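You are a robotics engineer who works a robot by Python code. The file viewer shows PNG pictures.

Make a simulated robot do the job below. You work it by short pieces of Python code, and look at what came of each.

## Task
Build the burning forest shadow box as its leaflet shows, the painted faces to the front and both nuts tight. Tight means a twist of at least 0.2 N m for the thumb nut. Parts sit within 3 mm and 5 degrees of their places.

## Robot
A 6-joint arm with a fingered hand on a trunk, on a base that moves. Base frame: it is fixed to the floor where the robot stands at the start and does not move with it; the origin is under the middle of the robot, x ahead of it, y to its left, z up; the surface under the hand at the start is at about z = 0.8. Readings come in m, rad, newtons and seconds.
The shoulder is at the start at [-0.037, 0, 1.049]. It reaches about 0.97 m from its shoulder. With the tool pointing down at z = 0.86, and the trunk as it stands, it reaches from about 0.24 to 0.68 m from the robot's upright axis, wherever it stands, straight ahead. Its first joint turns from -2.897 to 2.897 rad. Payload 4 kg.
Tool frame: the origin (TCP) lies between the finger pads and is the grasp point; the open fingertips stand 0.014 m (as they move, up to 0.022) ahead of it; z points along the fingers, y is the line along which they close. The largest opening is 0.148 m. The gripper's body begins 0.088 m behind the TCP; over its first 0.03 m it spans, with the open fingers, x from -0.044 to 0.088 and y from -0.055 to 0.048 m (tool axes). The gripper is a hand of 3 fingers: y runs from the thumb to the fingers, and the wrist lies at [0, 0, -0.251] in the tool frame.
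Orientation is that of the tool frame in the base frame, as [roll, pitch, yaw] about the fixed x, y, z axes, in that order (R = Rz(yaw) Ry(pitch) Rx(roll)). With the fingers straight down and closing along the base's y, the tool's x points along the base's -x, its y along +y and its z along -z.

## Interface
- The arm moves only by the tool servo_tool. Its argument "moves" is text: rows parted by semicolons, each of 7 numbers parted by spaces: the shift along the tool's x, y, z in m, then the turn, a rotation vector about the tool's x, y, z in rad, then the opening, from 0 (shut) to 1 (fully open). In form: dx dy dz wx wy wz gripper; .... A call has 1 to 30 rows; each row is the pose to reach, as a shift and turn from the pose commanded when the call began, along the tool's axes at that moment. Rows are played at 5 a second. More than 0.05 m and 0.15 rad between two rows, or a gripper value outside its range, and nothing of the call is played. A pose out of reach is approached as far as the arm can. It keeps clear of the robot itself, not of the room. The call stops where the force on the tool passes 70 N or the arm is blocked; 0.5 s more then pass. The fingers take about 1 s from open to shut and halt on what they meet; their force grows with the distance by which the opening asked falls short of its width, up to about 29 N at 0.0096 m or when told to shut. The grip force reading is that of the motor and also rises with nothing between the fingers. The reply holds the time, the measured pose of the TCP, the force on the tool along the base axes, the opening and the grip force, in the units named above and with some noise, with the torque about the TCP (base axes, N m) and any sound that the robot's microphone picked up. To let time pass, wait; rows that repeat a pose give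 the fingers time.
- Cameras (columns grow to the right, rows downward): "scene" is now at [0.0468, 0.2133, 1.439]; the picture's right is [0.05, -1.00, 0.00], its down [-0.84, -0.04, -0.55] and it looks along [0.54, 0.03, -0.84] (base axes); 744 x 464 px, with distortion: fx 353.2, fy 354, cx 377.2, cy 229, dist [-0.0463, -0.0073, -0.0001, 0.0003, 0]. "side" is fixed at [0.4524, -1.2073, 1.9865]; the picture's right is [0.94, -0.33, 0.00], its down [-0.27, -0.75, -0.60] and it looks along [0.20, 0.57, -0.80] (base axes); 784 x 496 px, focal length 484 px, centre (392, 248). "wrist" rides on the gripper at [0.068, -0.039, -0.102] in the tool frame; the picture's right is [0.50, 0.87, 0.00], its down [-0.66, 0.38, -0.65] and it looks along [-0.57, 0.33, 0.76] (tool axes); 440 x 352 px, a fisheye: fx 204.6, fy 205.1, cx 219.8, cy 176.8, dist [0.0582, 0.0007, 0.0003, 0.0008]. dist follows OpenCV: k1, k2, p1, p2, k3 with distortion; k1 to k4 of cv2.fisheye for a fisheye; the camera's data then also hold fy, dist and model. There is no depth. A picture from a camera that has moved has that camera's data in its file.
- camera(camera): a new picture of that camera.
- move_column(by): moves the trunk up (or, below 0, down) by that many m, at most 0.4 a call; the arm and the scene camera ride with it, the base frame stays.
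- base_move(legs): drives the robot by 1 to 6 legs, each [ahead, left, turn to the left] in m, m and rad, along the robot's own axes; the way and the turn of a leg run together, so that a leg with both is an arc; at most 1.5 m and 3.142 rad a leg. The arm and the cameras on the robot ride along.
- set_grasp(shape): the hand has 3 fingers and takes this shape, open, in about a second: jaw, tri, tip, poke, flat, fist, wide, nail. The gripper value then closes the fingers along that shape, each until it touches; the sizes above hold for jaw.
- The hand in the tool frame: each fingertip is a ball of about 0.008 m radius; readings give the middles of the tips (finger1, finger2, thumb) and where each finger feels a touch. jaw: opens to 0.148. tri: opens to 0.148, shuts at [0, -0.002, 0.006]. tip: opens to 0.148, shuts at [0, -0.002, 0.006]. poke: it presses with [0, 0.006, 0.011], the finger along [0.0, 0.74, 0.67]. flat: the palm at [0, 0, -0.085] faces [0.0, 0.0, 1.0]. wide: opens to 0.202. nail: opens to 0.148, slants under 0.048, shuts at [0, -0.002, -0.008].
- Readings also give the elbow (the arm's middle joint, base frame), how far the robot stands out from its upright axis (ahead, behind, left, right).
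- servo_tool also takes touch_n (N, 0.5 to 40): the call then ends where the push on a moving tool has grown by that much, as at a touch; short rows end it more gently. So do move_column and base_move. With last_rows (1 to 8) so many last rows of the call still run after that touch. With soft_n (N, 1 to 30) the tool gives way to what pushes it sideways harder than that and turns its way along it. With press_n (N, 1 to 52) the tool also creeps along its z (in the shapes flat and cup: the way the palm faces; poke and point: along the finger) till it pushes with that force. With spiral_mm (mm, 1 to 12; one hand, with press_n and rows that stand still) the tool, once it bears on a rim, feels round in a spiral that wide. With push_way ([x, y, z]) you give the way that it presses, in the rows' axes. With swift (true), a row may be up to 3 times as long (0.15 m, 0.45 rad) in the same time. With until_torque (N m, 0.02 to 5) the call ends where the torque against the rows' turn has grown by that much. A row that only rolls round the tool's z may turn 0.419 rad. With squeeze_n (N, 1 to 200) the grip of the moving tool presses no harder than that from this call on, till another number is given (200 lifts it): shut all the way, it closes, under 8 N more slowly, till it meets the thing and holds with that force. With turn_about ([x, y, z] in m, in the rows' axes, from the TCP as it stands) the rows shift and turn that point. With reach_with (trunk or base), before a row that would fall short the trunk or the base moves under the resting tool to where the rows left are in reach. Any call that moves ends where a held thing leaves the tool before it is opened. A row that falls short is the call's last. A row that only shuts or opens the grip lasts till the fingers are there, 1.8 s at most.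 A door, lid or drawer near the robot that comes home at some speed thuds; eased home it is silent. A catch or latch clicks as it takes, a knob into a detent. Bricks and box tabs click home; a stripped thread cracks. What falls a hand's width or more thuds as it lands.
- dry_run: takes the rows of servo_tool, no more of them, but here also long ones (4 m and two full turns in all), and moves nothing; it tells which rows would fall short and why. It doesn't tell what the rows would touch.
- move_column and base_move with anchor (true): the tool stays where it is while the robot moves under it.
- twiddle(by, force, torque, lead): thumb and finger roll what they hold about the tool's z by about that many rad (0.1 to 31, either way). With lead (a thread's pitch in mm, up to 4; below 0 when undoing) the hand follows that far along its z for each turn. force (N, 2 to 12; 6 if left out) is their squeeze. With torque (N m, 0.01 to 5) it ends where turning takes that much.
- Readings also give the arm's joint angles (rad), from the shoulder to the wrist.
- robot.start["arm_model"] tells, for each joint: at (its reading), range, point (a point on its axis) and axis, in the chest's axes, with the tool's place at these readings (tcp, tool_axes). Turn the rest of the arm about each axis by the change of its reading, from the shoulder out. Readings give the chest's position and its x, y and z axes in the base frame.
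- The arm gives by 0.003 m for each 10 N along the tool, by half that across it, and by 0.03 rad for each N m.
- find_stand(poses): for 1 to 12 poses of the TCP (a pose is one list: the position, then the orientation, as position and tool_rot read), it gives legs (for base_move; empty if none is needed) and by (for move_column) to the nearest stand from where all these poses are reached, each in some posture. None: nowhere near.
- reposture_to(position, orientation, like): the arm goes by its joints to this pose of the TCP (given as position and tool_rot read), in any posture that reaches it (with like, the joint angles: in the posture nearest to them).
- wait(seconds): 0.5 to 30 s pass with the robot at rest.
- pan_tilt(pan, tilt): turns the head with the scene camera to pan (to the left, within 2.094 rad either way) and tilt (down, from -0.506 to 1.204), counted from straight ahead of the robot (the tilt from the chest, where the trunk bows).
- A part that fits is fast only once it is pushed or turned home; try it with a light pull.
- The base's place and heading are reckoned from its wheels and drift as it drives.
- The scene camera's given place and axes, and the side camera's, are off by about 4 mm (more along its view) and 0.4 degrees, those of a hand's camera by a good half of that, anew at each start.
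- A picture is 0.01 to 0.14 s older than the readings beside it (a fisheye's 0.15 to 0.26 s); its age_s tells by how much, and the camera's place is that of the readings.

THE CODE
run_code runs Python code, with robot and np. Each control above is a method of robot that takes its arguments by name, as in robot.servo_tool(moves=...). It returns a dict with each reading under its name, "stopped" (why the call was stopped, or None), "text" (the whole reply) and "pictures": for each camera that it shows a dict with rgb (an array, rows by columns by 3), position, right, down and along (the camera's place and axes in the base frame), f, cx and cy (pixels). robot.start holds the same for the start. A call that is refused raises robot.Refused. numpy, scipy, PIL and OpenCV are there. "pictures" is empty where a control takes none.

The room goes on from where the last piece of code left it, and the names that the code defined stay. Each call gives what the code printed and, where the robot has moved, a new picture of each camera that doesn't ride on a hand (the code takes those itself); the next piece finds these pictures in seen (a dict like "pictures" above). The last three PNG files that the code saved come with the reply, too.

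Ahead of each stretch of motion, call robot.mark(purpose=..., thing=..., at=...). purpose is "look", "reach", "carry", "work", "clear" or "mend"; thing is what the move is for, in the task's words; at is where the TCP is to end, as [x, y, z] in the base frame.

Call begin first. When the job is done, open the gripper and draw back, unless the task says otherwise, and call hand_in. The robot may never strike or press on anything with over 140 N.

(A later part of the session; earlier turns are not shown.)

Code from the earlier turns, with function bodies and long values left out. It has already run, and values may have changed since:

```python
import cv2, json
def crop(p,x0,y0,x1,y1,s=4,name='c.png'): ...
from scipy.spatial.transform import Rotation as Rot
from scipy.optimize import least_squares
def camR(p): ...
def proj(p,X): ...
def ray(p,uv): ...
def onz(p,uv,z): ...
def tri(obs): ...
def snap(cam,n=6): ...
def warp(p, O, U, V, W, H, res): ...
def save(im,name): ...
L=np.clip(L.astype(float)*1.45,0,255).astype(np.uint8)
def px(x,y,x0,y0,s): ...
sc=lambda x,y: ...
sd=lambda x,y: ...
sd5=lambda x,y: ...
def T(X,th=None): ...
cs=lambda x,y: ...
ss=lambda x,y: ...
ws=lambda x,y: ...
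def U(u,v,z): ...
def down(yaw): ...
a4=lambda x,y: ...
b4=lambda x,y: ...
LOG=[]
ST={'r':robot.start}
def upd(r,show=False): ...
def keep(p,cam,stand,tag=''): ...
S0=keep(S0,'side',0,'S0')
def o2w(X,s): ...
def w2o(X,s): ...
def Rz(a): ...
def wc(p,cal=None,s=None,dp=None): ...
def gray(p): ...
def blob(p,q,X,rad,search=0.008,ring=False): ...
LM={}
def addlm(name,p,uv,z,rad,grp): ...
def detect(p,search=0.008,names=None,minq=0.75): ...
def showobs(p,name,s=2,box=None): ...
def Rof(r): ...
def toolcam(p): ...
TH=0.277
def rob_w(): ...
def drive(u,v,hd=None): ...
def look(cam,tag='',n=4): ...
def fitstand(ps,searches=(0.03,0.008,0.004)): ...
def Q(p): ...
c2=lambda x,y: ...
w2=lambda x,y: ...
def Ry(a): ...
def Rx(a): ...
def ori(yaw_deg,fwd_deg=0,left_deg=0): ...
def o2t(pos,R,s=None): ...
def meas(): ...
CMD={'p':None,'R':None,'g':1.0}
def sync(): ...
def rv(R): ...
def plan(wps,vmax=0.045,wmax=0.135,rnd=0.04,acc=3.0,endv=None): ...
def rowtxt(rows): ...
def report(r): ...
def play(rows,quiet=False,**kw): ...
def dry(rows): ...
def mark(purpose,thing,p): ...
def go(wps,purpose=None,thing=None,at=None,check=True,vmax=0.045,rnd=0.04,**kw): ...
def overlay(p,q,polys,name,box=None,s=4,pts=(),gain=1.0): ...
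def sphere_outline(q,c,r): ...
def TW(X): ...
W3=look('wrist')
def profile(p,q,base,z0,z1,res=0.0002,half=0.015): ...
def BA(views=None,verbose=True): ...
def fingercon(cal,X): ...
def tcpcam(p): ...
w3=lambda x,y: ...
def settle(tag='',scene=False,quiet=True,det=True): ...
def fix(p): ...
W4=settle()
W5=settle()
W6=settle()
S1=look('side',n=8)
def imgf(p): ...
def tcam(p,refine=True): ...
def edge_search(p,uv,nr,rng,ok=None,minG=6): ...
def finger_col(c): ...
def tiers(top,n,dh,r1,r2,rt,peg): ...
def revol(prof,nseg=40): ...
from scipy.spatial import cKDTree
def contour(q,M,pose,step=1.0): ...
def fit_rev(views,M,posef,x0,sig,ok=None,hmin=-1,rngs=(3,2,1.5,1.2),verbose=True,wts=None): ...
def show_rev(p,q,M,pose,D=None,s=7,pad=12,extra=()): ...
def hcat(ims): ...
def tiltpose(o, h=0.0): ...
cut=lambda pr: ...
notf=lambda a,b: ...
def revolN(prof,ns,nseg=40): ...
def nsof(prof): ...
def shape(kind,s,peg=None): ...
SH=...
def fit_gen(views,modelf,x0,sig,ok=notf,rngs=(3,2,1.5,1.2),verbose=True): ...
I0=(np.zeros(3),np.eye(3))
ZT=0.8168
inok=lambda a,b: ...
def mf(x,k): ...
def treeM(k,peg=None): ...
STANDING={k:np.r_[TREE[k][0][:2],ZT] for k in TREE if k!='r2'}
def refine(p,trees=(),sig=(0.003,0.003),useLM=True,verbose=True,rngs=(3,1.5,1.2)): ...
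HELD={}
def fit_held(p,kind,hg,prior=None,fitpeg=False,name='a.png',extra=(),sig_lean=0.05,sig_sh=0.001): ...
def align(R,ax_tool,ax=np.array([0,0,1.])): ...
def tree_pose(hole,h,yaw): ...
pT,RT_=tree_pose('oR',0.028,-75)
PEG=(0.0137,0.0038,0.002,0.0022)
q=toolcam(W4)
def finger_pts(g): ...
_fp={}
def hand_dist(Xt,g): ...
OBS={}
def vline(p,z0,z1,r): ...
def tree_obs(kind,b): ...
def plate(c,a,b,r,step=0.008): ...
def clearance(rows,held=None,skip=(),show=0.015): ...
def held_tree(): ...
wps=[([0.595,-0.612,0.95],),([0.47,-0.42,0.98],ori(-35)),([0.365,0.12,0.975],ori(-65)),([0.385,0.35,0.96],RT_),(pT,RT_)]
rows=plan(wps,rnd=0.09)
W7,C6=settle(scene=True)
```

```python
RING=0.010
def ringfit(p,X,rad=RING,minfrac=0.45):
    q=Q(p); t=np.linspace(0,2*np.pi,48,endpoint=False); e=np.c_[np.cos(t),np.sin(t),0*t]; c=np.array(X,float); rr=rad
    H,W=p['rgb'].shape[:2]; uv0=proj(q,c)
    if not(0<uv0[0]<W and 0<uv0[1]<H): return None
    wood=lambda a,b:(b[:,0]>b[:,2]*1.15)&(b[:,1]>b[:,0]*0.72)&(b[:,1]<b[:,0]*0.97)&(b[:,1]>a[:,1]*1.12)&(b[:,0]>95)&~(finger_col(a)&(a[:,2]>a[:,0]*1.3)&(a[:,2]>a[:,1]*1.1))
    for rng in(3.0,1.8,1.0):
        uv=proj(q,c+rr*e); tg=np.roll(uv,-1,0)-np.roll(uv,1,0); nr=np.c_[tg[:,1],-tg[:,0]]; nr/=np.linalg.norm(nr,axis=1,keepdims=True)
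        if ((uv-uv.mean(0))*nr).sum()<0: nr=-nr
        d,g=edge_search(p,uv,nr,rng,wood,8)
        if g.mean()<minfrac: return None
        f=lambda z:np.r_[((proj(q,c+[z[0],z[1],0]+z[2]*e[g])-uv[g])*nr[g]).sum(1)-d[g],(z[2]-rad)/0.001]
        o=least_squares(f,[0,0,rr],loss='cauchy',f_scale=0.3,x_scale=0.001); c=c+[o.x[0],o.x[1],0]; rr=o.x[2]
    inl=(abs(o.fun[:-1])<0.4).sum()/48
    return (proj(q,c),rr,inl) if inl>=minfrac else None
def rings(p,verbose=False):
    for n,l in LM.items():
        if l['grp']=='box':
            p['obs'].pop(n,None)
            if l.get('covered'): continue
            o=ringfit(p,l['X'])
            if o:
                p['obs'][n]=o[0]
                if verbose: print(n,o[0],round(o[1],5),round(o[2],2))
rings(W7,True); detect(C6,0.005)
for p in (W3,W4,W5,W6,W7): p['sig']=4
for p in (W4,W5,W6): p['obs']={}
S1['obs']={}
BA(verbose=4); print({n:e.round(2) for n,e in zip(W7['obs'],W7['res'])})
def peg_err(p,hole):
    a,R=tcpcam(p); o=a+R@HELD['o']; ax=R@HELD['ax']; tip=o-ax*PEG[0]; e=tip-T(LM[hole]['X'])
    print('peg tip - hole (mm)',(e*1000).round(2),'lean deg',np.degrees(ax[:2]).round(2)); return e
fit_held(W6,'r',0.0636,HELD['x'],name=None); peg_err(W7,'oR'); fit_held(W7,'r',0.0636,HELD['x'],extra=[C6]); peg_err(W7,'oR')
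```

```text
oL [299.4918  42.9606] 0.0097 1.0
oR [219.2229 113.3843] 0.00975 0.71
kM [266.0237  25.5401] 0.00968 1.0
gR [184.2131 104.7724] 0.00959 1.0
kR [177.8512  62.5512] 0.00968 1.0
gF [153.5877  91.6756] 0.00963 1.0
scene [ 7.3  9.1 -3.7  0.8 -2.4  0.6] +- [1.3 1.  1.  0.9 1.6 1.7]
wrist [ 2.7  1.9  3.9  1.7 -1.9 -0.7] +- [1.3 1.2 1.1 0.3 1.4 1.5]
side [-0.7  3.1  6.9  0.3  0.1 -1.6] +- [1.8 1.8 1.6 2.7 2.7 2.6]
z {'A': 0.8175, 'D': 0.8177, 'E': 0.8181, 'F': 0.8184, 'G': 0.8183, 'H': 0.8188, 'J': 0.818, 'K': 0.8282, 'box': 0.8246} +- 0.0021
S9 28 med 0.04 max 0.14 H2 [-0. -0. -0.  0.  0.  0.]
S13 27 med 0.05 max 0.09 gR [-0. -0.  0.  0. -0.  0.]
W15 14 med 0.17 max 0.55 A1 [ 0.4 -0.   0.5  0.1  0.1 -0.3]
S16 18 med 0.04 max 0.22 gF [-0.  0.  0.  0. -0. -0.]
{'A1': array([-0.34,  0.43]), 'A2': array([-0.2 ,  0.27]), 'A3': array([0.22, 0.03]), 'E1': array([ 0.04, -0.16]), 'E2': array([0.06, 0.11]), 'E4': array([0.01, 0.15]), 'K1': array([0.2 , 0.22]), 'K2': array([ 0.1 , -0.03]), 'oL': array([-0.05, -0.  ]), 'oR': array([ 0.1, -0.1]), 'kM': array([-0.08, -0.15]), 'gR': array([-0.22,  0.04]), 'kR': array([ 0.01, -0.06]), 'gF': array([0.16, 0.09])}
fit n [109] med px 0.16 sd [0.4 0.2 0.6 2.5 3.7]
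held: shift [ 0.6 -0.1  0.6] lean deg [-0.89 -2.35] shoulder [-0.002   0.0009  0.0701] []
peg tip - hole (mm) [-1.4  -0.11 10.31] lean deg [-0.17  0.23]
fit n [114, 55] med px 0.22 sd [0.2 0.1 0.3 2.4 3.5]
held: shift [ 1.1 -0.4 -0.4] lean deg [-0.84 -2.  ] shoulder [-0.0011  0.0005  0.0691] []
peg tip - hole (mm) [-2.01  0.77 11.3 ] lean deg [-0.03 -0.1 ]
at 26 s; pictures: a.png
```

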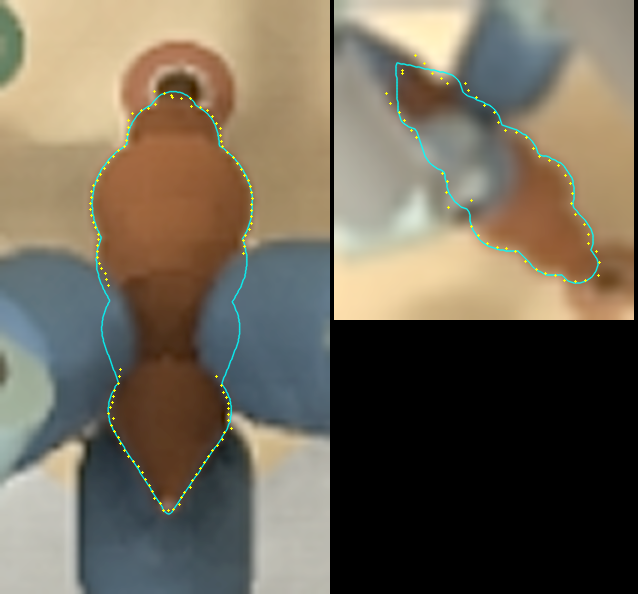

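```python
RING=0.0096
HELD['o']=(HELD['o']+np.array([-0.002,0.0009,0.0701]))/2
fix(W7)
p1,R1=tree_pose('oR',PEG[0]+0.004,CMD['R']); p2,_=tree_pose('oR',-0.002,CMD['R'])
mark('work','short red tree',p2)
rows=[((CMD['p']*[0,0,.5]+p1*[1,1,.5]),R1,0),(p1,R1,0)]+[(p1+(p2-p1)*f,R1,0) for f in np.linspace(0,1,8)[1:]]
r=play(rows,touch_n=6); print(r['text'])
W8=settle(); rings(W8); refine(W8); report(ST['r']); fit_held(W8,'r',0.0636,HELD['x']); peg_err(W8,'oR')
```

```text
cam-cmd [-1.6 -0.5 -3.3] [-4.1 -3.3  4.7] tcp [0.4814 0.312  0.9188]
t28.4 meas [0.4832 0.3118 0.9087] d-cmd(mm) [ 0.1  0.  16.4] rot(mrad) [ 2.  1. -1.] F [-0.9  0.5  1.2] M [ 0.01 -0.    0.01] open 0.0089 gf 15.3 | STOP: stopped in row 7: the force on the tool changed by as much as was asked; the commanded pose now lies on the row's line, as far along as the tool got
    touch: [[0.0078, 0.0028, 0.0062], [-0.003, 0.002, 0.0059], [0.0018, -0.0087, 0.0052]]
    joints allow a turn about the tool's z of: [2.269, -3.665]
clock: 28.4
position: [0.3751, 0.4345, 0.9087]
tool_rot: [-3.127, -0.037, 2.114]
wrist_force: [-1.0, 0.2, 1.2]
wrist_torque: [0.01, 0.0, 0.01]
opening: 0.0089
grip_force: 15.3
shape: jaw
fingertips: [[0.0115, 0.0055, 0.006], [-0.0082, 0.0045, 0.0053], [-0.0001, -0.012, 0.0059]]
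touch: [[0.0078, 0.0028, 0.0062], [-0.003, 0.002, 0.0059], [0.0018, -0.0087, 0.0052]]
joint angles: [-0.998, 0.997, 0.0, 1.054, -0.058, 1.026, 0.661]
elbow: [0.2721, 0.1315, 1.2989]
joints allow a turn about the tool's z of: [2.269, -3.665]
trunk travel left (down, up): [-0.298, 0.019]
robot x, y, heading: [0.1472, -0.1824, 0.178]
stands out: [0.399, 0.26, 0.632, 0.26]
chest position: [0.0979, -0.185, 1.1522]
chest axes: [[0.9789, 0.1765, -0.1028], [-0.1774, 0.9841, 0.0002], [0.1012, 0.018, 0.9947]]
head pan, tilt: [0.045, 0.995]
stops so far: 1
stopped in row 7: the force on the tool changed by as much as was asked; the commanded pose now lies on the row's line, as far along as the tool got
W17 dp [ 0.7 -1.7  2.7 -1.1  1.6  0.2] sd [1.2 1.  0.8 0.3 0.2 0.3] ['A2', 'A3', 'D2', 'E1', 'E2', 'E4', 'K1', 'K2', 'oL', 'oR', 'kM', 'gR', 'kR', 'gF']
t28.9 meas [0.4832 0.3119 0.9087] d-cmd(mm) [0.  0.1 0. ] rot(mrad) [0. 0. 0.] F [-0.2  0.5  1.4] M [ 0.    0.   -0.04] open 0.0093 gf 15.7 
    mean force: [-0.08, 0.08, 1.61]
    touch: [[0.0075, 0.0028, 0.0055], [-0.0029, 0.0027, 0.0058], [0.0009, -0.0082, 0.0062]]
fit n [115] med px 0.14 sd [0.4 0.2 0.6 2.6 3.8]
held: shift [ 0.8 -0.1 -0.3] lean deg [-0.17 -1.53] shoulder [-0.0009  0.0001  0.0693] []
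peg tip - hole (mm) [-0.04  2.4  -1.41] lean deg [ 0.74 -0.38]
at 29 s; pictures: scene, side, a.png
```

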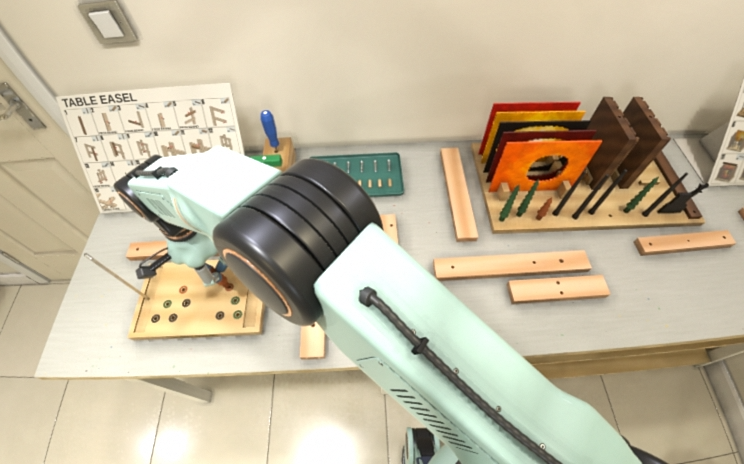

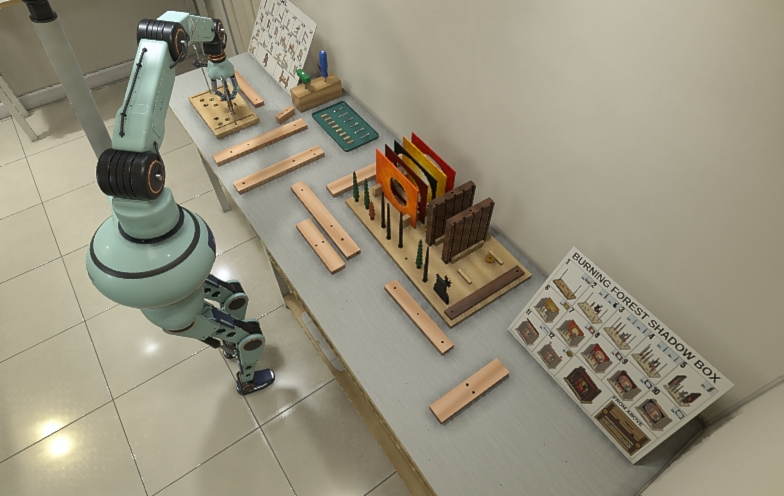

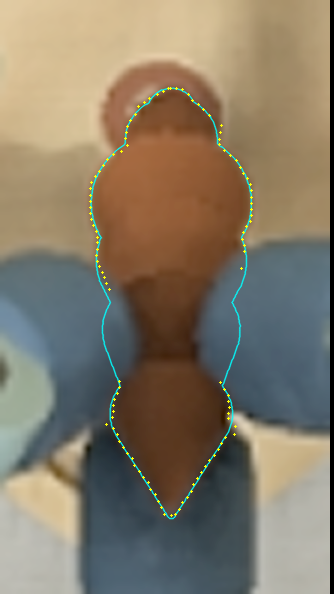

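```python
fix(W8)
p1,R1=tree_pose('oR',PEG[0]+0.0005,CMD['R']); p2,_=tree_pose('oR',-0.002,CMD['R'])
mark('mend','short red tree',p2)
rows=[(CMD['p']+[0,0,0.002],CMD['R'],0),(p1,R1,0),(p1,R1,0)]+[(p1+(p2-p1)*f,R1,0) for f in np.linspace(0,1,8)[1:]]
r=play(rows,touch_n=8)
W9=settle(); rings(W9); refine(W9); report(ST['r']); fit_held(W9,'r',0.0636,HELD['x']); peg_err(W9,'oR')
```

```text
cam-cmd [ 0.8  1.7 -2.5] [-0.2 -0.9  0.9] tcp [0.484  0.3135 0.9062]
t31.4 meas [0.4821 0.3093 0.8955] d-cmd(mm) [-0.9 -2.4  3.6] rot(mrad) [-2.  3. -2.] F [1.5 0.  1.5] M [-0.01 -0.06 -0.01] open 0.009 gf 14.7 
    touch: [[0.0085, 0.0028, 0.0061], [-0.0027, 0.0023, 0.0071], [0.0012, -0.0078, 0.0056]]
    joints allow a turn about the tool's z of: [2.269, -3.665]
W18 dp [ 1.2 -2.   1.9 -0.8  1.1  0.7] sd [1.1 1.1 0.9 0.2 0.2 0.3] ['A2', 'E1', 'E2', 'E4', 'K1', 'K2', 'oL', 'oR', 'kM', 'gR', 'kR', 'gF']
t31.9 meas [0.4821 0.3093 0.8954] d-cmd(mm) [-0.9 -2.4  3.5] rot(mrad) [-2.  3. -2.] F [-0.   0.3  1. ] M [ 0.03 -0.02  0.01] open 0.0093 gf 14.7 
    mean force: [0.45, 0.03, 1.29]
    touch: [[0.0081, 0.0026, 0.0061], [-0.0033, 0.0022, 0.0054], [0.001, -0.0077, 0.0058]]
fit n [105] med px 0.29 sd [0.4 0.2 0.6 3.7 5.2]
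held: shift [ 0.7 -0.2 -0.1] lean deg [-0.73 -1.7 ] shoulder [-0.0012  0.0006  0.0695] []
peg tip - hole (mm) [ -0.41  -0.46 -14.6 ] lean deg [-0.33  0.18]
at 32 s; pictures: scene, side, a.png
```

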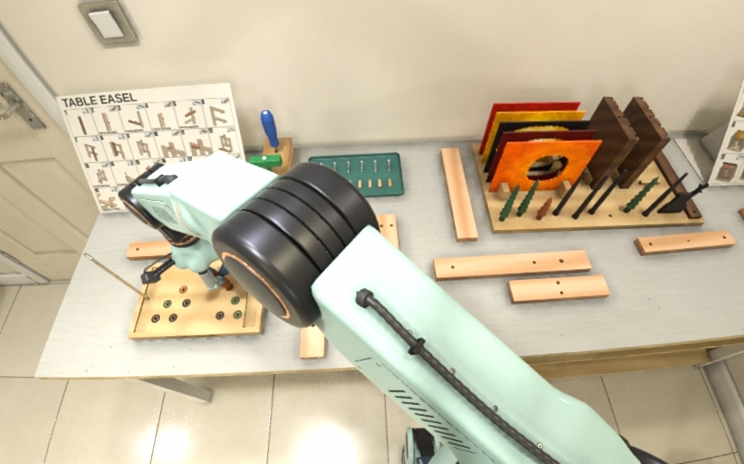

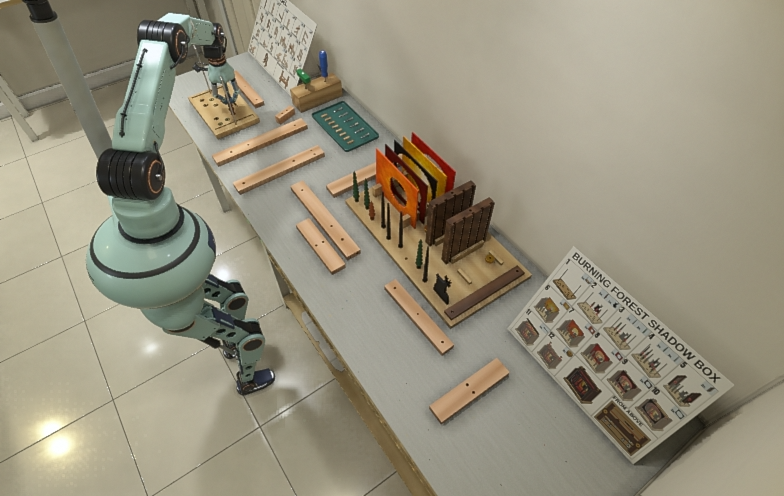

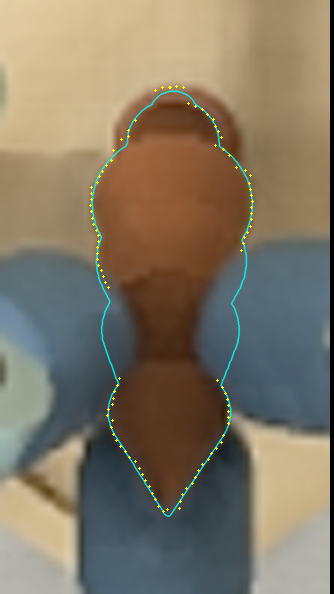

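```python
p0=CMD['p'].copy(); R1=CMD['R']
mark('work','short red tree',p0-[0,0,0.003])
r=play([(p0-[0,0,d],R1,0) for d in(0.0015,0.003,0.003)]); print(r['text'].split('\n')[4])
W10=look('wrist'); detect(W10,0.005); rings(W10); refine(W10); fit_held(W10,'r',0.0636,HELD['x'],name=None); peg_err(W10,'oR')
```

```text
t33.0 meas [0.4821 0.3103 0.8951] d-cmd(mm) [-0.9 -1.3  6.2] rot(mrad) [ 1. -0. -3.] F [ 1.1 -0.8  8.2] M [-0.02 -0.01  0.  ] open 0.0092 gf 15.0 
    touch: [[0.0079, 0.0031, 0.0047], [-0.003, 0.0028, 0.0063], [0.0009, -0.0082, 0.0065]]
    joints allow a turn about the tool's z of: [2.269, -3.665]
wrist_torque: [-0.02, -0.02, 0.0]
W19 dp [-0.3 -0.5  2.3 -1.   0.8 -0.7] sd [1.3 1.1 0.9 0.3 0.2 0.3] ['A2', 'E1', 'E4', 'K1', 'K2', 'oL', 'oR', 'kM', 'gR', 'kR', 'gF']
fit n [108] med px 0.24 sd [0.4 0.2 0.6 3.5 5.3]
held: shift [ 0.6 -0.1 -0.4] lean deg [ 0.   -1.57] shoulder [-0.0011 -0.0001  0.0691] []
peg tip - hole (mm) [ -0.45  -0.3  -14.76] lean deg [0.24 0.02]
at 33 s; pictures: scene, side
```

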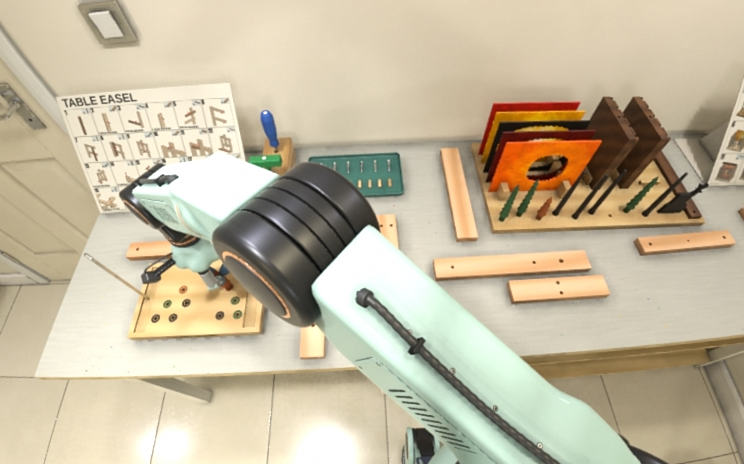

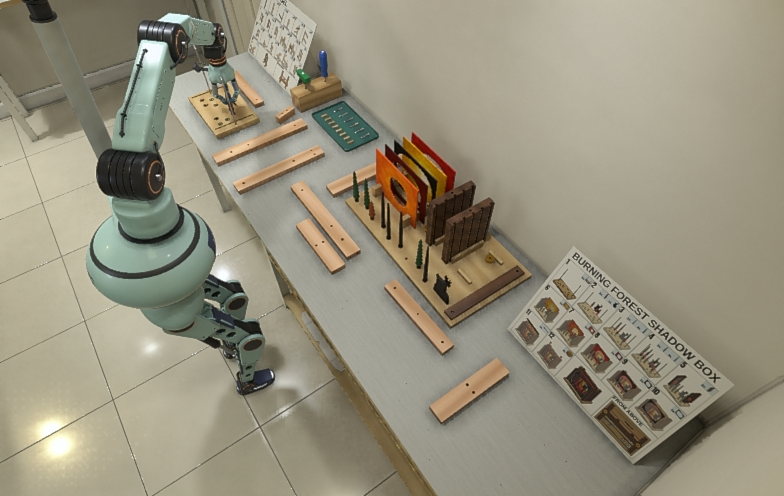

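```python
def rect_u(p,u,v0,v1,z0,z1,res=0.00025,gain=1.6):
    im=warp(tcam(p),[u,v0,z1],[0,-1,0],[0,0,-1],int((v0-v1)/res),int((z1-z0)/res),res); im=(255*(im/255.)**(1/gain)).astype(np.uint8)
    for z in np.arange(np.ceil(z0*50)/50,z1,0.02):
        r_=int((z1-z)/res); cv2.line(im,(0,r_),(10,r_),(255,0,0)); cv2.putText(im,'%.2f'%z,(0,r_-2),0,.4,(255,0,0))
    for v in np.arange(np.ceil(v1*50)/50,v0,0.02):
        c=int((v0-v)/res); cv2.line(im,(c,0),(c,10),(255,0,0)); cv2.putText(im,'%.2f'%v,(c-18,22),0,.4,(255,0,0))
    return im
for p in (W3,W4,W5,W6): refine(p,['k4','k2','k1','r1','g3'],useLM=False,verbose=False)
save(hcat([rect_u(p,0.6275,-0.73,-0.84,0.80,0.96,0.0003) for p in (W3,W6,C6,S0)]),'a.png')
crop(L,330,170,900,420,2.5,'b.png')
```

```text
at 33 s; pictures: a.png, b.png
```

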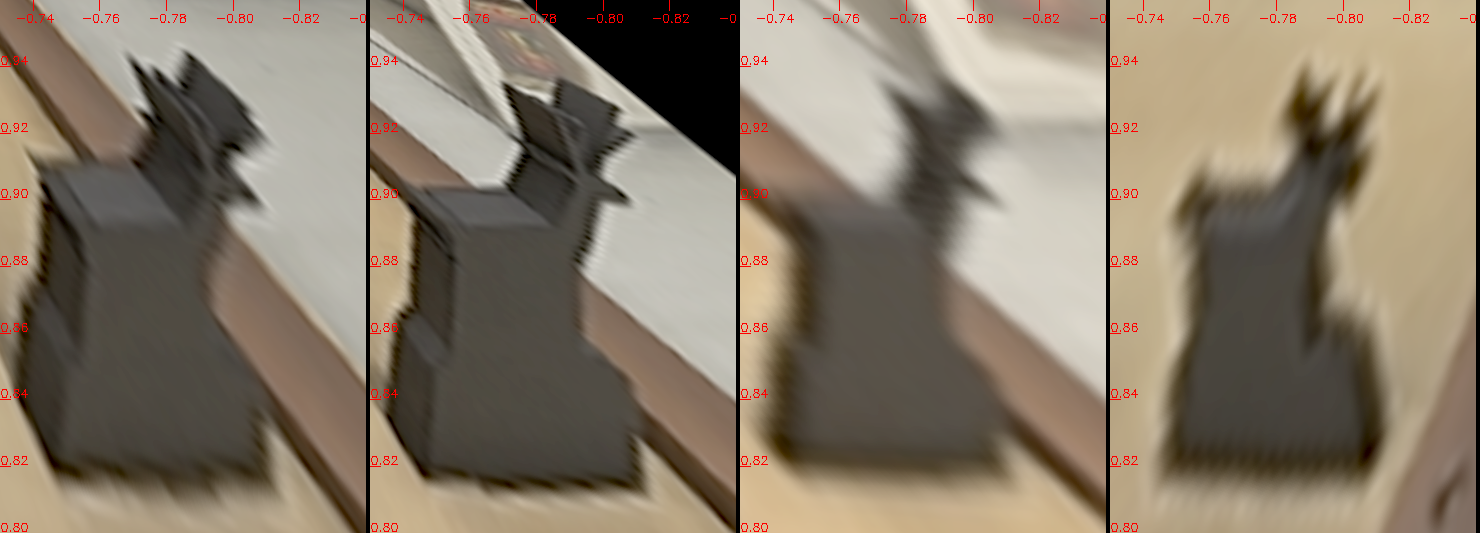

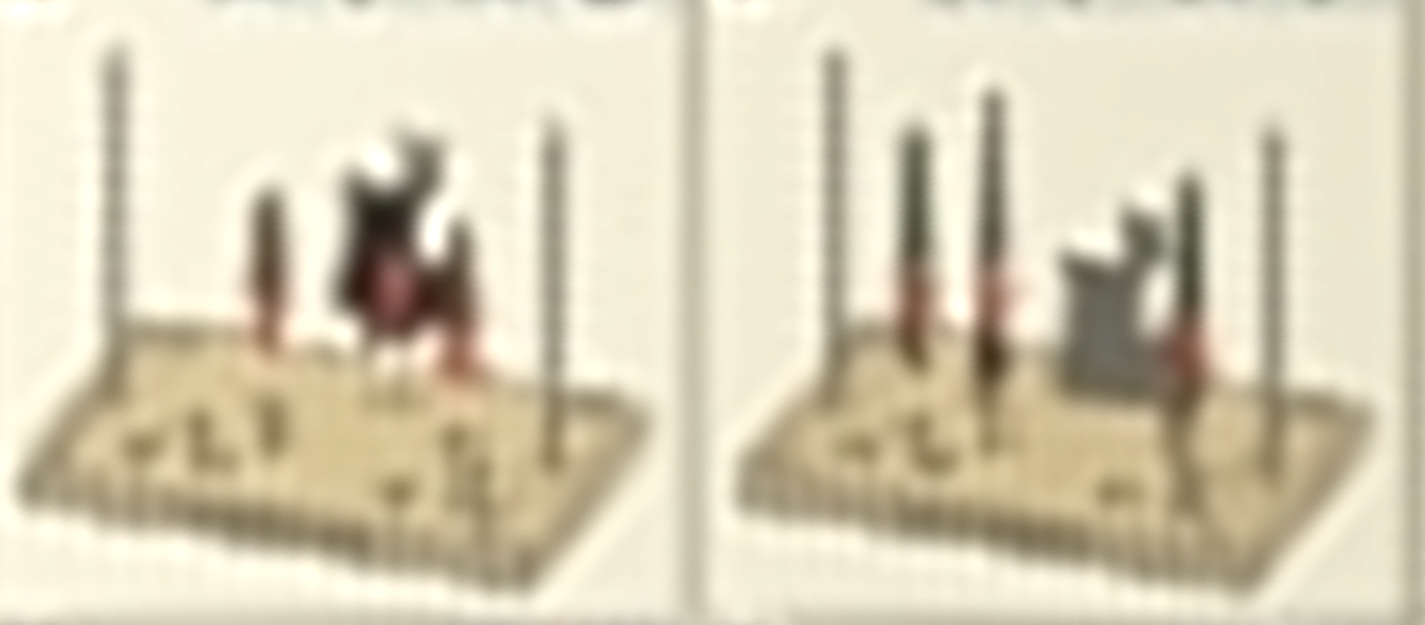

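```python
def placed(k,hole):
    OBS.pop(k,None); STANDING.pop(k,None); OBS[hole]=tree_obs(k[0],T(LM[hole]['X'])); LM[hole]['covered']=True
LM['oR']['covered']=True; ST['gmin']=0
fix(W10); p0=CMD['p'].copy(); R1=CMD['R']; CMD['p']=p0-[0,0,0.002]
mark('clear','short red tree',[0.385,0.35,0.97])
r=play([(p0,R1,0.16)])
placed('r2','oR')
wps=[(p0+[0,0.002,0.05],ori(-75)),([0.385,0.35,0.97],),([0.365,0.12,1.0],ori(-80)),([0.50,-0.38,1.05],ori(-90),0.25),([0.61,-0.575,1.04],ori(-90),0.25)]
rows=plan(wps,rnd=0.09); clearance(rows,show=0.03); print(len(rows),dry(rows))
```

```text
cam-cmd [-0.2 -0.1  3.8] [ 1.1  1.5 -0.6] tcp [0.4828 0.3115 0.8927]
t33.7 meas [0.4825 0.3105 0.8919] d-cmd(mm) [-0.3 -1.  -0.8] rot(mrad) [-3.  3. -0.] F [-0.8 -0.1  0.6] M [-0.   -0.01 -0.01] open 0.0171 gf 0.1 
    joints allow a turn about the tool's z of: [2.269, -3.665]
clear: {'rodR': ('9', 'palm', '1/28'), 'oR': ('5', 'f1', '1/28')}
28 every row is in reach
at 34 s; pictures: scene, side
```

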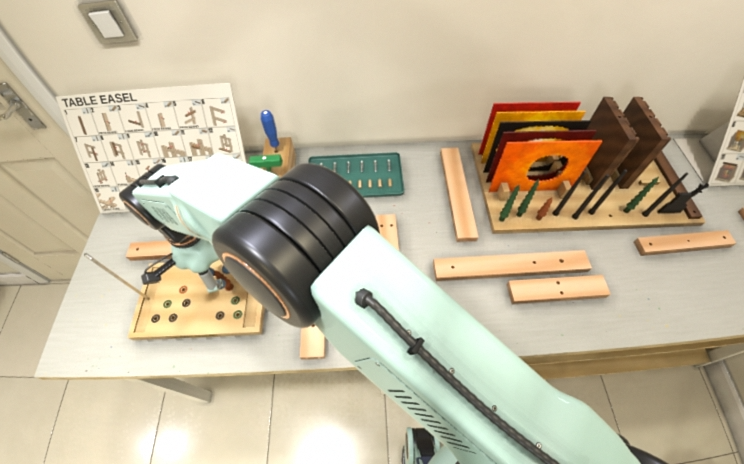

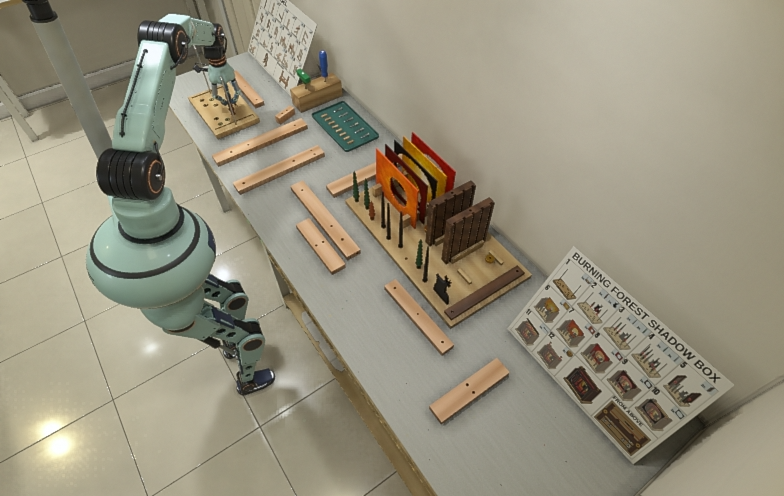

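```python
if clearance(rows)>0.004:
    mark('clear','short red tree',rows[8][0]); mark('reach','deer',rows[-1][0]); r=play(rows)
    C7=look('scene'); crop(C7,120,230,280,350,6,'a.png')
    print(T(rob_w()[0]))
```

```text
clear: {'rodR': ('9', 'palm', '1/28'), 'oR': ('5', 'f1', '1/28')}
t39.8 meas [ 0.6064 -0.576   1.0425] d-cmd(mm) [-3.6 -1.   2.5] rot(mrad) [ 3. -3. -5.] F [-0.8  0.1 -0.3] M [-0.01  0.    0.  ] open 0.0347 gf 0.1 
    joints allow a turn about the tool's z of: [3.491, -2.269]
[ 0.095  -0.2191  0.    ]
at 40 s; pictures: scene, side, a.png
```

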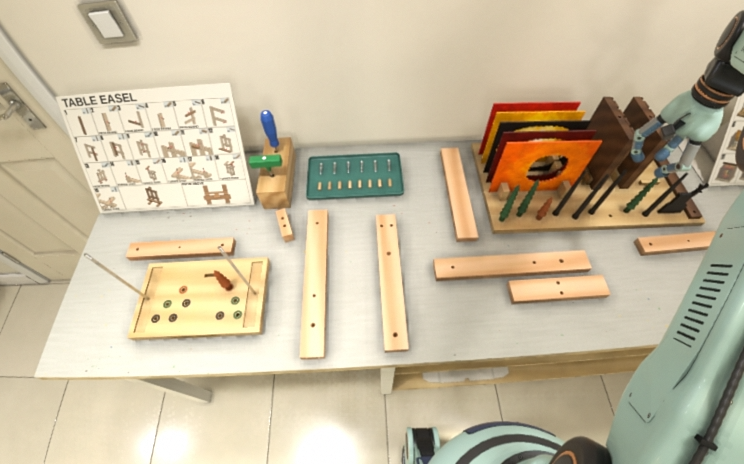

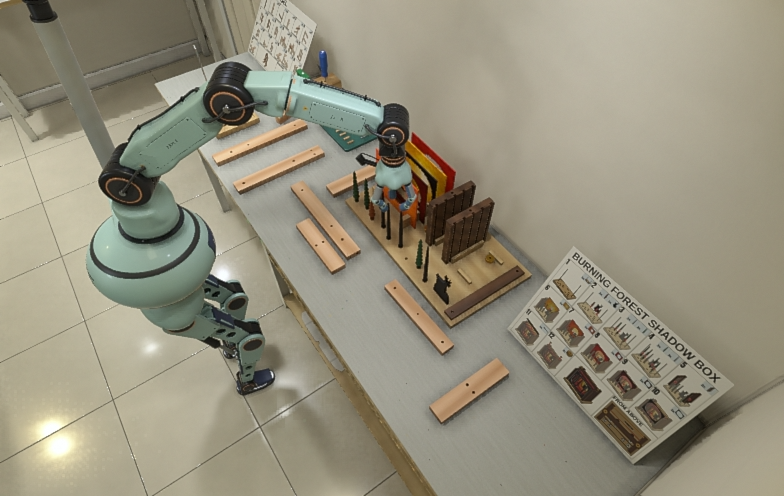

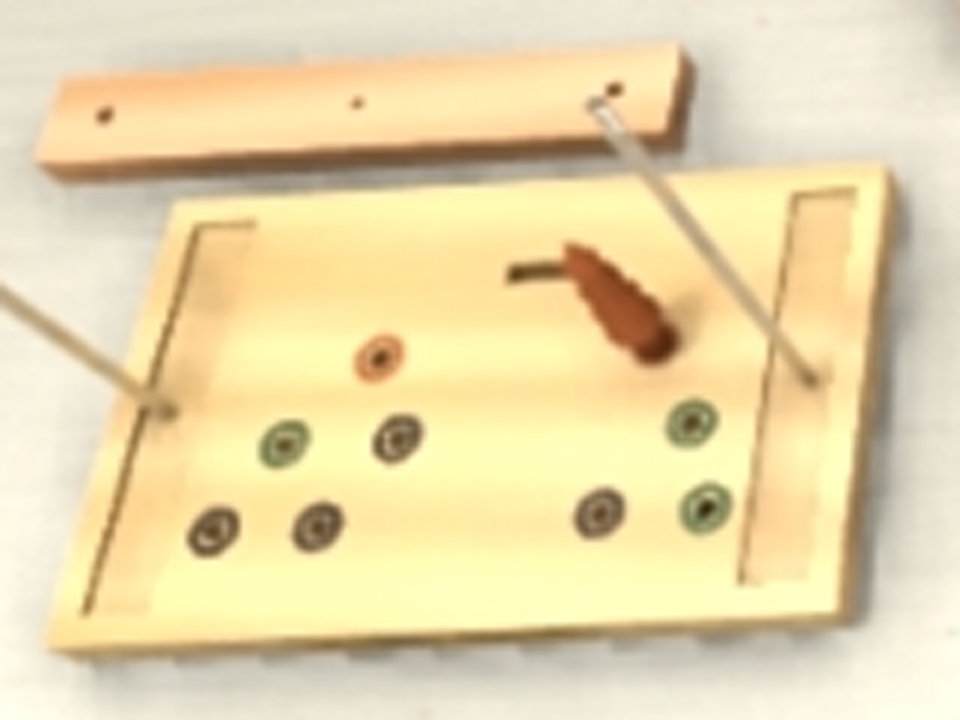

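```python
def robT():
    p,h=rob_w(); return T(p),Rz(h-TH)
def step(u,v,hd=None,purpose='reach',thing=''):
    p0,R0=robT(); rel=(R0.T@(CMD['p']-p0),R0.T@CMD['R']); h=rob_w()[1] if hd is None else hd
    mark(purpose,thing,np.array([u,v,0])+Rz(h-TH)@rel[0]); r=drive(u,v,h)
    upd(robot.wait(seconds=0.5))
    c=look('scene'); fitstand([c]); p1,R1=robT(); CMD['p'],CMD['R']=p1+R1@rel[0],R1@rel[1]
    if r['stopped']: sync()
    report(ST['r']); return c
def fix(p,kr=0.35,quiet=False):
    a,R=tcpcam(p); e=rv(R@CMD['R'].T)
    if not quiet: print('cam-cmd',((a-CMD['p'])*1000).round(1),(e*1000).round(1),'tcp',a)
    CMD['p']=a; CMD['R']=Rot.from_rotvec(e*kr).as_matrix()@CMD['R']; CMD['eR']=Rot.from_rotvec(e*(1-kr)).as_matrix()
def play(rows,quiet=False,**kw):
    for i in range(0,len(rows),30):
        part=rows[i:i+30]; m0=meas()[0]; c0=(CMD['p'].copy(),CMD['R'].copy()); r=upd(robot.servo_tool(moves=rowtxt(part),**kw))
        CMD['p'],CMD['R'],CMD['g']=part[-1]; LOG[-1]['cmd']=(CMD['p'].copy(),CMD['R'].copy())
        if not quiet or r['stopped']: report(r)
        if r['stopped'] and "row's line" in r['stopped'] and 'last_rows' not in kw:
            a=c0[0]+meas()[0]-m0; P=[c0]+[x[:2] for x in part]; best=None
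            for A,B_ in zip(P[:-1],P[1:]):
                d=B_[0]-A[0]; t=np.clip((a-A[0])@d/(d@d+1e-12),0,1); x=A[0]+t*d
                if best is None or np.linalg.norm(x-a)<best[0]: best=(np.linalg.norm(x-a),x,A[1]@Rot.from_rotvec(t*rv(A[1].T@B_[1])).as_matrix())
            CMD['p'],CMD['R']=best[1:]
        elif r['stopped'] or 'press_n' in kw or 'soft_n' in kw or 'last_rows' in kw: sync()
        if r['stopped']: break
    return r
CMD['R']=Rz(-0.004)@CMD['R']
C8=step(0.083,-0.42,None,'reach','deer')
W11=look('wrist'); detect(W11,0.006); rings(W11); refine(W11,['k4','k3','g3','k2']); print(tcpcam(W11)[0])
overlay(W11,Q(W11),[],'b.png',None,3,[l['X'] for l in LM.values()],1.3);
```

```text
drive [ 0.008 -0.201] 0.0 stopped None [0.185, -0.3691, 0.181] clock 42.5
stand 2 [ 0.0044 -0.0054  0.0005] n 29 med 0.13 max 0.23 robot uv [ 0.0799 -0.4121] hd -0.0955
t43.0 meas [ 0.5962 -0.7736  1.043 ] d-cmd(mm) [-0.1 -7.7  3. ] rot(mrad) [-3. -3.  1.] F [-0.1 -0.2  0.1] M [0.02 0.05 0.  ] open 0.0347 gf 0.0 
    mean force: [0.28, -0.09, -0.04]
W22 dp [-1.1  1.8 -0.9  1.5  2.1  0.8] sd [1.6 1.6 1.9 0.7 0.4 0.6] ['H1', 'H2', 'H3']
[ 0.5981 -0.7723  1.0412]
at 43 s; pictures: scene, side, b.png
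```

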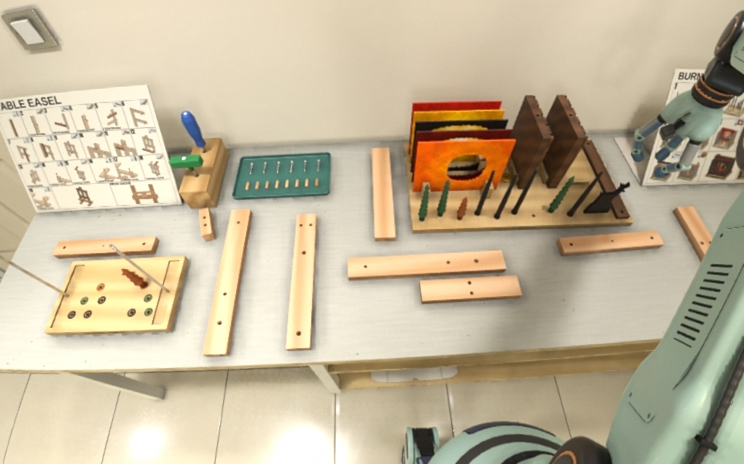

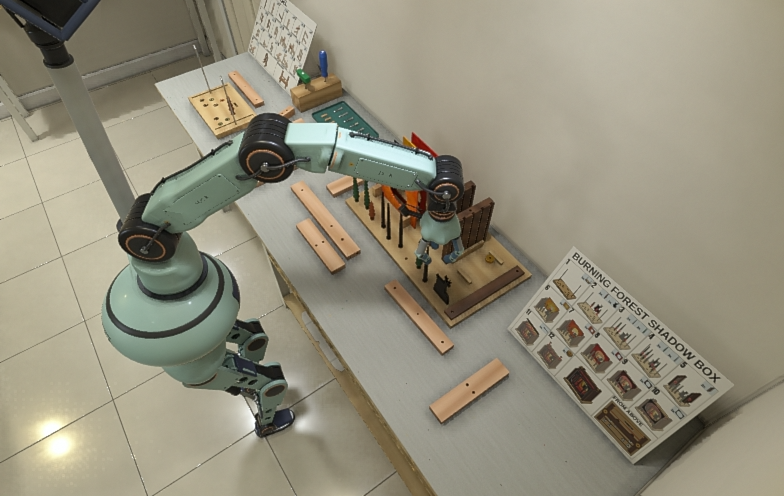

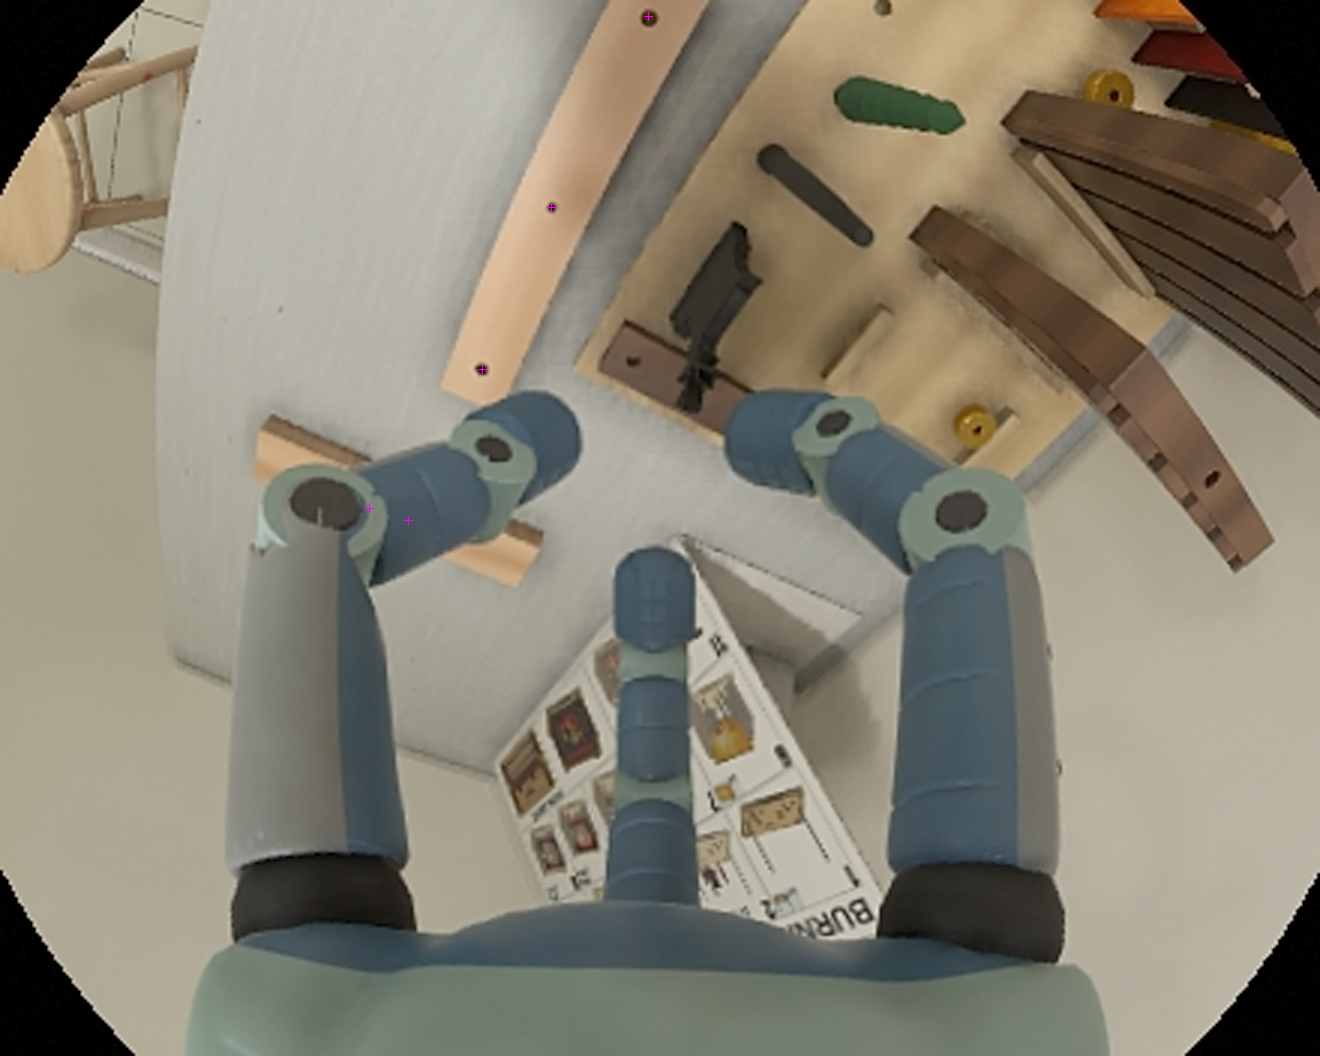

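```python
def prism_edges(poly,t0,t1,skip=(),sides=()):
    "poly in (y,z), extruded along x from t0 to t1; counter-clockwise seen from +x. returns A,B,n1,n2"
    E=[]; n=len(poly); poly=np.array(poly,float)
    ar=np.sum(poly[:,0]*np.roll(poly[:,1],-1)-poly[:,1]*np.roll(poly[:,0],-1)); sg=np.sign(ar)
    ns=[]
    for i in range(n):
        d=poly[(i+1)%n]-poly[i]; ns.append(sg*np.array([0,d[1],-d[0]])/np.linalg.norm(d))
    for i in range(n):
        a,b=poly[i],poly[(i+1)%n]
        if i not in skip:
            E.append(([t0,*a],[t0,*b],[-1,0,0],ns[i])); E.append(([t1,*a],[t1,*b],[1,0,0],ns[i]))
        if i in sides: E.append(([t0,*a],[t1,*a],ns[i-1],ns[i]))
    return np.array(E,float)
def xf(E,o,R):
    F=E@R.T; F[:,:2]+=o; return F
def fit_edges(views,modelf,x0,sig,ok=None,rngs=(3,2,1.5,1.0),verbose=True,crease=False,occl=None,minG=6,start=None,wt=0.6):
    "views: (picture,camera,key); modelf(x,key)->edges (n,4,3) in that camera's frame"
    x0=np.array(x0,float); x=x0.copy() if start is None else np.array(start,float); sig=np.array(sig,float)
    for rng in rngs:
        D=[]
        for p,q,key in views:
            E=modelf(x,key); ei=[];tt=[]
            for i,(A,B_,n1,n2) in enumerate(E):
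                v=q['position']-(A+B_)/2; v/=np.linalg.norm(v); a,b=v@n1,v@n2
                if max(a,b)<0.02 or(min(a,b)>0.0 and not crease): continue
                Lp=np.linalg.norm(np.diff(proj(q,np.linspace(A,B_,6)),axis=0),axis=1).sum()
                if not Lp>3 or Lp>2000: continue
                m=int((Lp-2)/1.5)+1; ei+=[i]*m; tt+=list((1+(np.arange(m)+.5)*(Lp-2)/m)/Lp)
            ei=np.array(ei,int); tt=np.array(tt)[:,None]; X=E[ei,0]*(1-tt)+E[ei,1]*tt; c=proj(q,X); tg=proj(q,X+(E[ei,1]-E[ei,0])*1e-3)-c
            nr=np.c_[-tg[:,1],tg[:,0]]/np.linalg.norm(tg,axis=1,keepdims=True)
            sgn=np.sign(((proj(q,X+(E[ei,2]+E[ei,3])*1e-4)-c)*nr).sum(1)); nr*=np.where(sgn==0,1,sgn)[:,None]
            d,g=edge_search(p,c,nr,rng,ok,minG)
            if p['cam']=='wrist': g&=(np.hypot(c[:,0]-220,c[:,1]-176)<240)&(c[:,1]<298)
            if occl is not None: g&=~occl(p,q,X)
            D.append((q,ei[g],nr[g],c[g],d[g],c[g],key,tt[g]))
        def f(z):
            Ms={k:modelf(z,k) for k in{d[6] for d in D}}
            R=np.concatenate([(((proj(q,Ms[k][ei,0]*(1-t)+Ms[k][ei,1]*t)-b)*nr).sum(1)-d)/0.3 for q,ei,nr,b,d,c,k,t in D if len(ei)]); return np.r_[np.sign(R)*np.sqrt(np.log1p(R*R))*wt,(z-x0)/sig]
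        o=least_squares(f,x,x_scale=sig); x=o.x
    if verbose: print('fit n',[len(d[1]) for d in D],'med px %.2f'%np.median(abs(np.concatenate([d[4] for d in D]))),'sd',(np.sqrt(np.diag(np.linalg.inv(o.jac.T@o.jac)))*1000).round(1))
    return x,D
def show_edges(p,q,E,D=None,s=6,pad=10,gain=1.6,box=None,allE=False):
    H,W=p['rgb'].shape[:2]; uv=proj(q,E[:,:2].reshape(-1,3)); x0,y0=np.maximum(uv.min(0).astype(int)-pad,0); x1,y1=np.minimum(uv.max(0).astype(int)+pad,[W,H])
    if box: x0,y0,x1,y1=box
    vis=[e[:2] for e in E if allE or max((q['position']-e[0])@e[2],(q['position']-e[0])@e[3])>0]
    im=overlay(p,q,[np.linspace(a,b,14) for a,b in vis],None,(x0,y0,x1,y1),s,(),gain); f=lambda u:((u-[x0,y0]+.5)*s-.5)
    if D is not None:
        for u in D[5]+D[2]*D[4][:,None]: cv2.circle(im,tuple(map(int,f(u).round())),1,(255,255,0),-1)
    return im
# deer: local x = +u (thickness), y = +v, origin in the middle of the rock's foot
DP=np.array([[0.031,0],[0.029,0.022],[0.022,0.039],[0.0215,0.068],[0.021,0.079],[-0.004,0.076],[-0.015,0.066],[-0.014,0.041],[-0.027,0.030],[-0.031,0]])
def deerE(P,t,tab=None):
    E=prism_edges(P,-t/2,t/2,skip=(5,),sides=(0,9))
    if tab is not None: E=np.concatenate([E,prism_edges([[tab[0]+tab[1]/2,0],[tab[0]+tab[1]/2,-tab[2]],[tab[0]-tab[1]/2,-tab[2]],[tab[0]-tab[1]/2,0]],-t/2,t/2,skip=(3,),sides=(1,2))])
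    return E
def mf(x,k):
    P=DP+x[3:].reshape(-1,2)*np.c_[np.ones(10),DP[:,1]>0]; return xf(deerE(P,x[2]),[x[0],-0.779,ZT],Rz(x[1]))
refine(C8,verbose=False)
dark=lambda a,b:(a.max(1)<85)&(a.max(1)-a.min(1)<16)&(b.sum(1)>a.sum(1)+25)&~finger_col(b)
V=[(p,tcam(p),0) for p in(W11,W3,W6,W4,C8,S0)]
x,D=fit_edges(V,mf,np.r_[0.6305,-0.02,0.007,np.zeros(20)],[.003,.02,.002]+[.003]*20,dark); print(x[:3]); DPf=DP+x[3:].reshape(-1,2)*np.c_[np.ones(10),DP[:,1]>0]; print(DPf.T)
save(hcat([show_edges(V[i][0],V[i][1],mf(x,0),D[i],s=8,pad=6) for i in(0,1,2,4)]),'a.png')
xd=x
w7=lambda x,y:px(x,y,0,0,3)
crop(W7,250,85,300,125,16,'b.png')
```

```text
fit n [53, 61, 92, 104, 20, 28] med px 0.12 sd [0.1 4.2 0.2 0.2 3.  0.7 2.4 0.5 1.8 0.5 2.9 1.3 0.4 3.  0.4 0.6 3.  0.6 1.1 0.8 1.3 0.6 3. ]
[ 0.6303 -0.018   0.0083]
[[ 0.0336  0.0312  0.0256  0.0245  0.0252 -0.004  -0.0107 -0.0115 -0.0255 -0.0292]
 [ 0.      0.0267  0.0406  0.069   0.0765  0.0768  0.0659  0.0431  0.0327  0.    ]]
at 43 s; pictures: a.png, b.png
```

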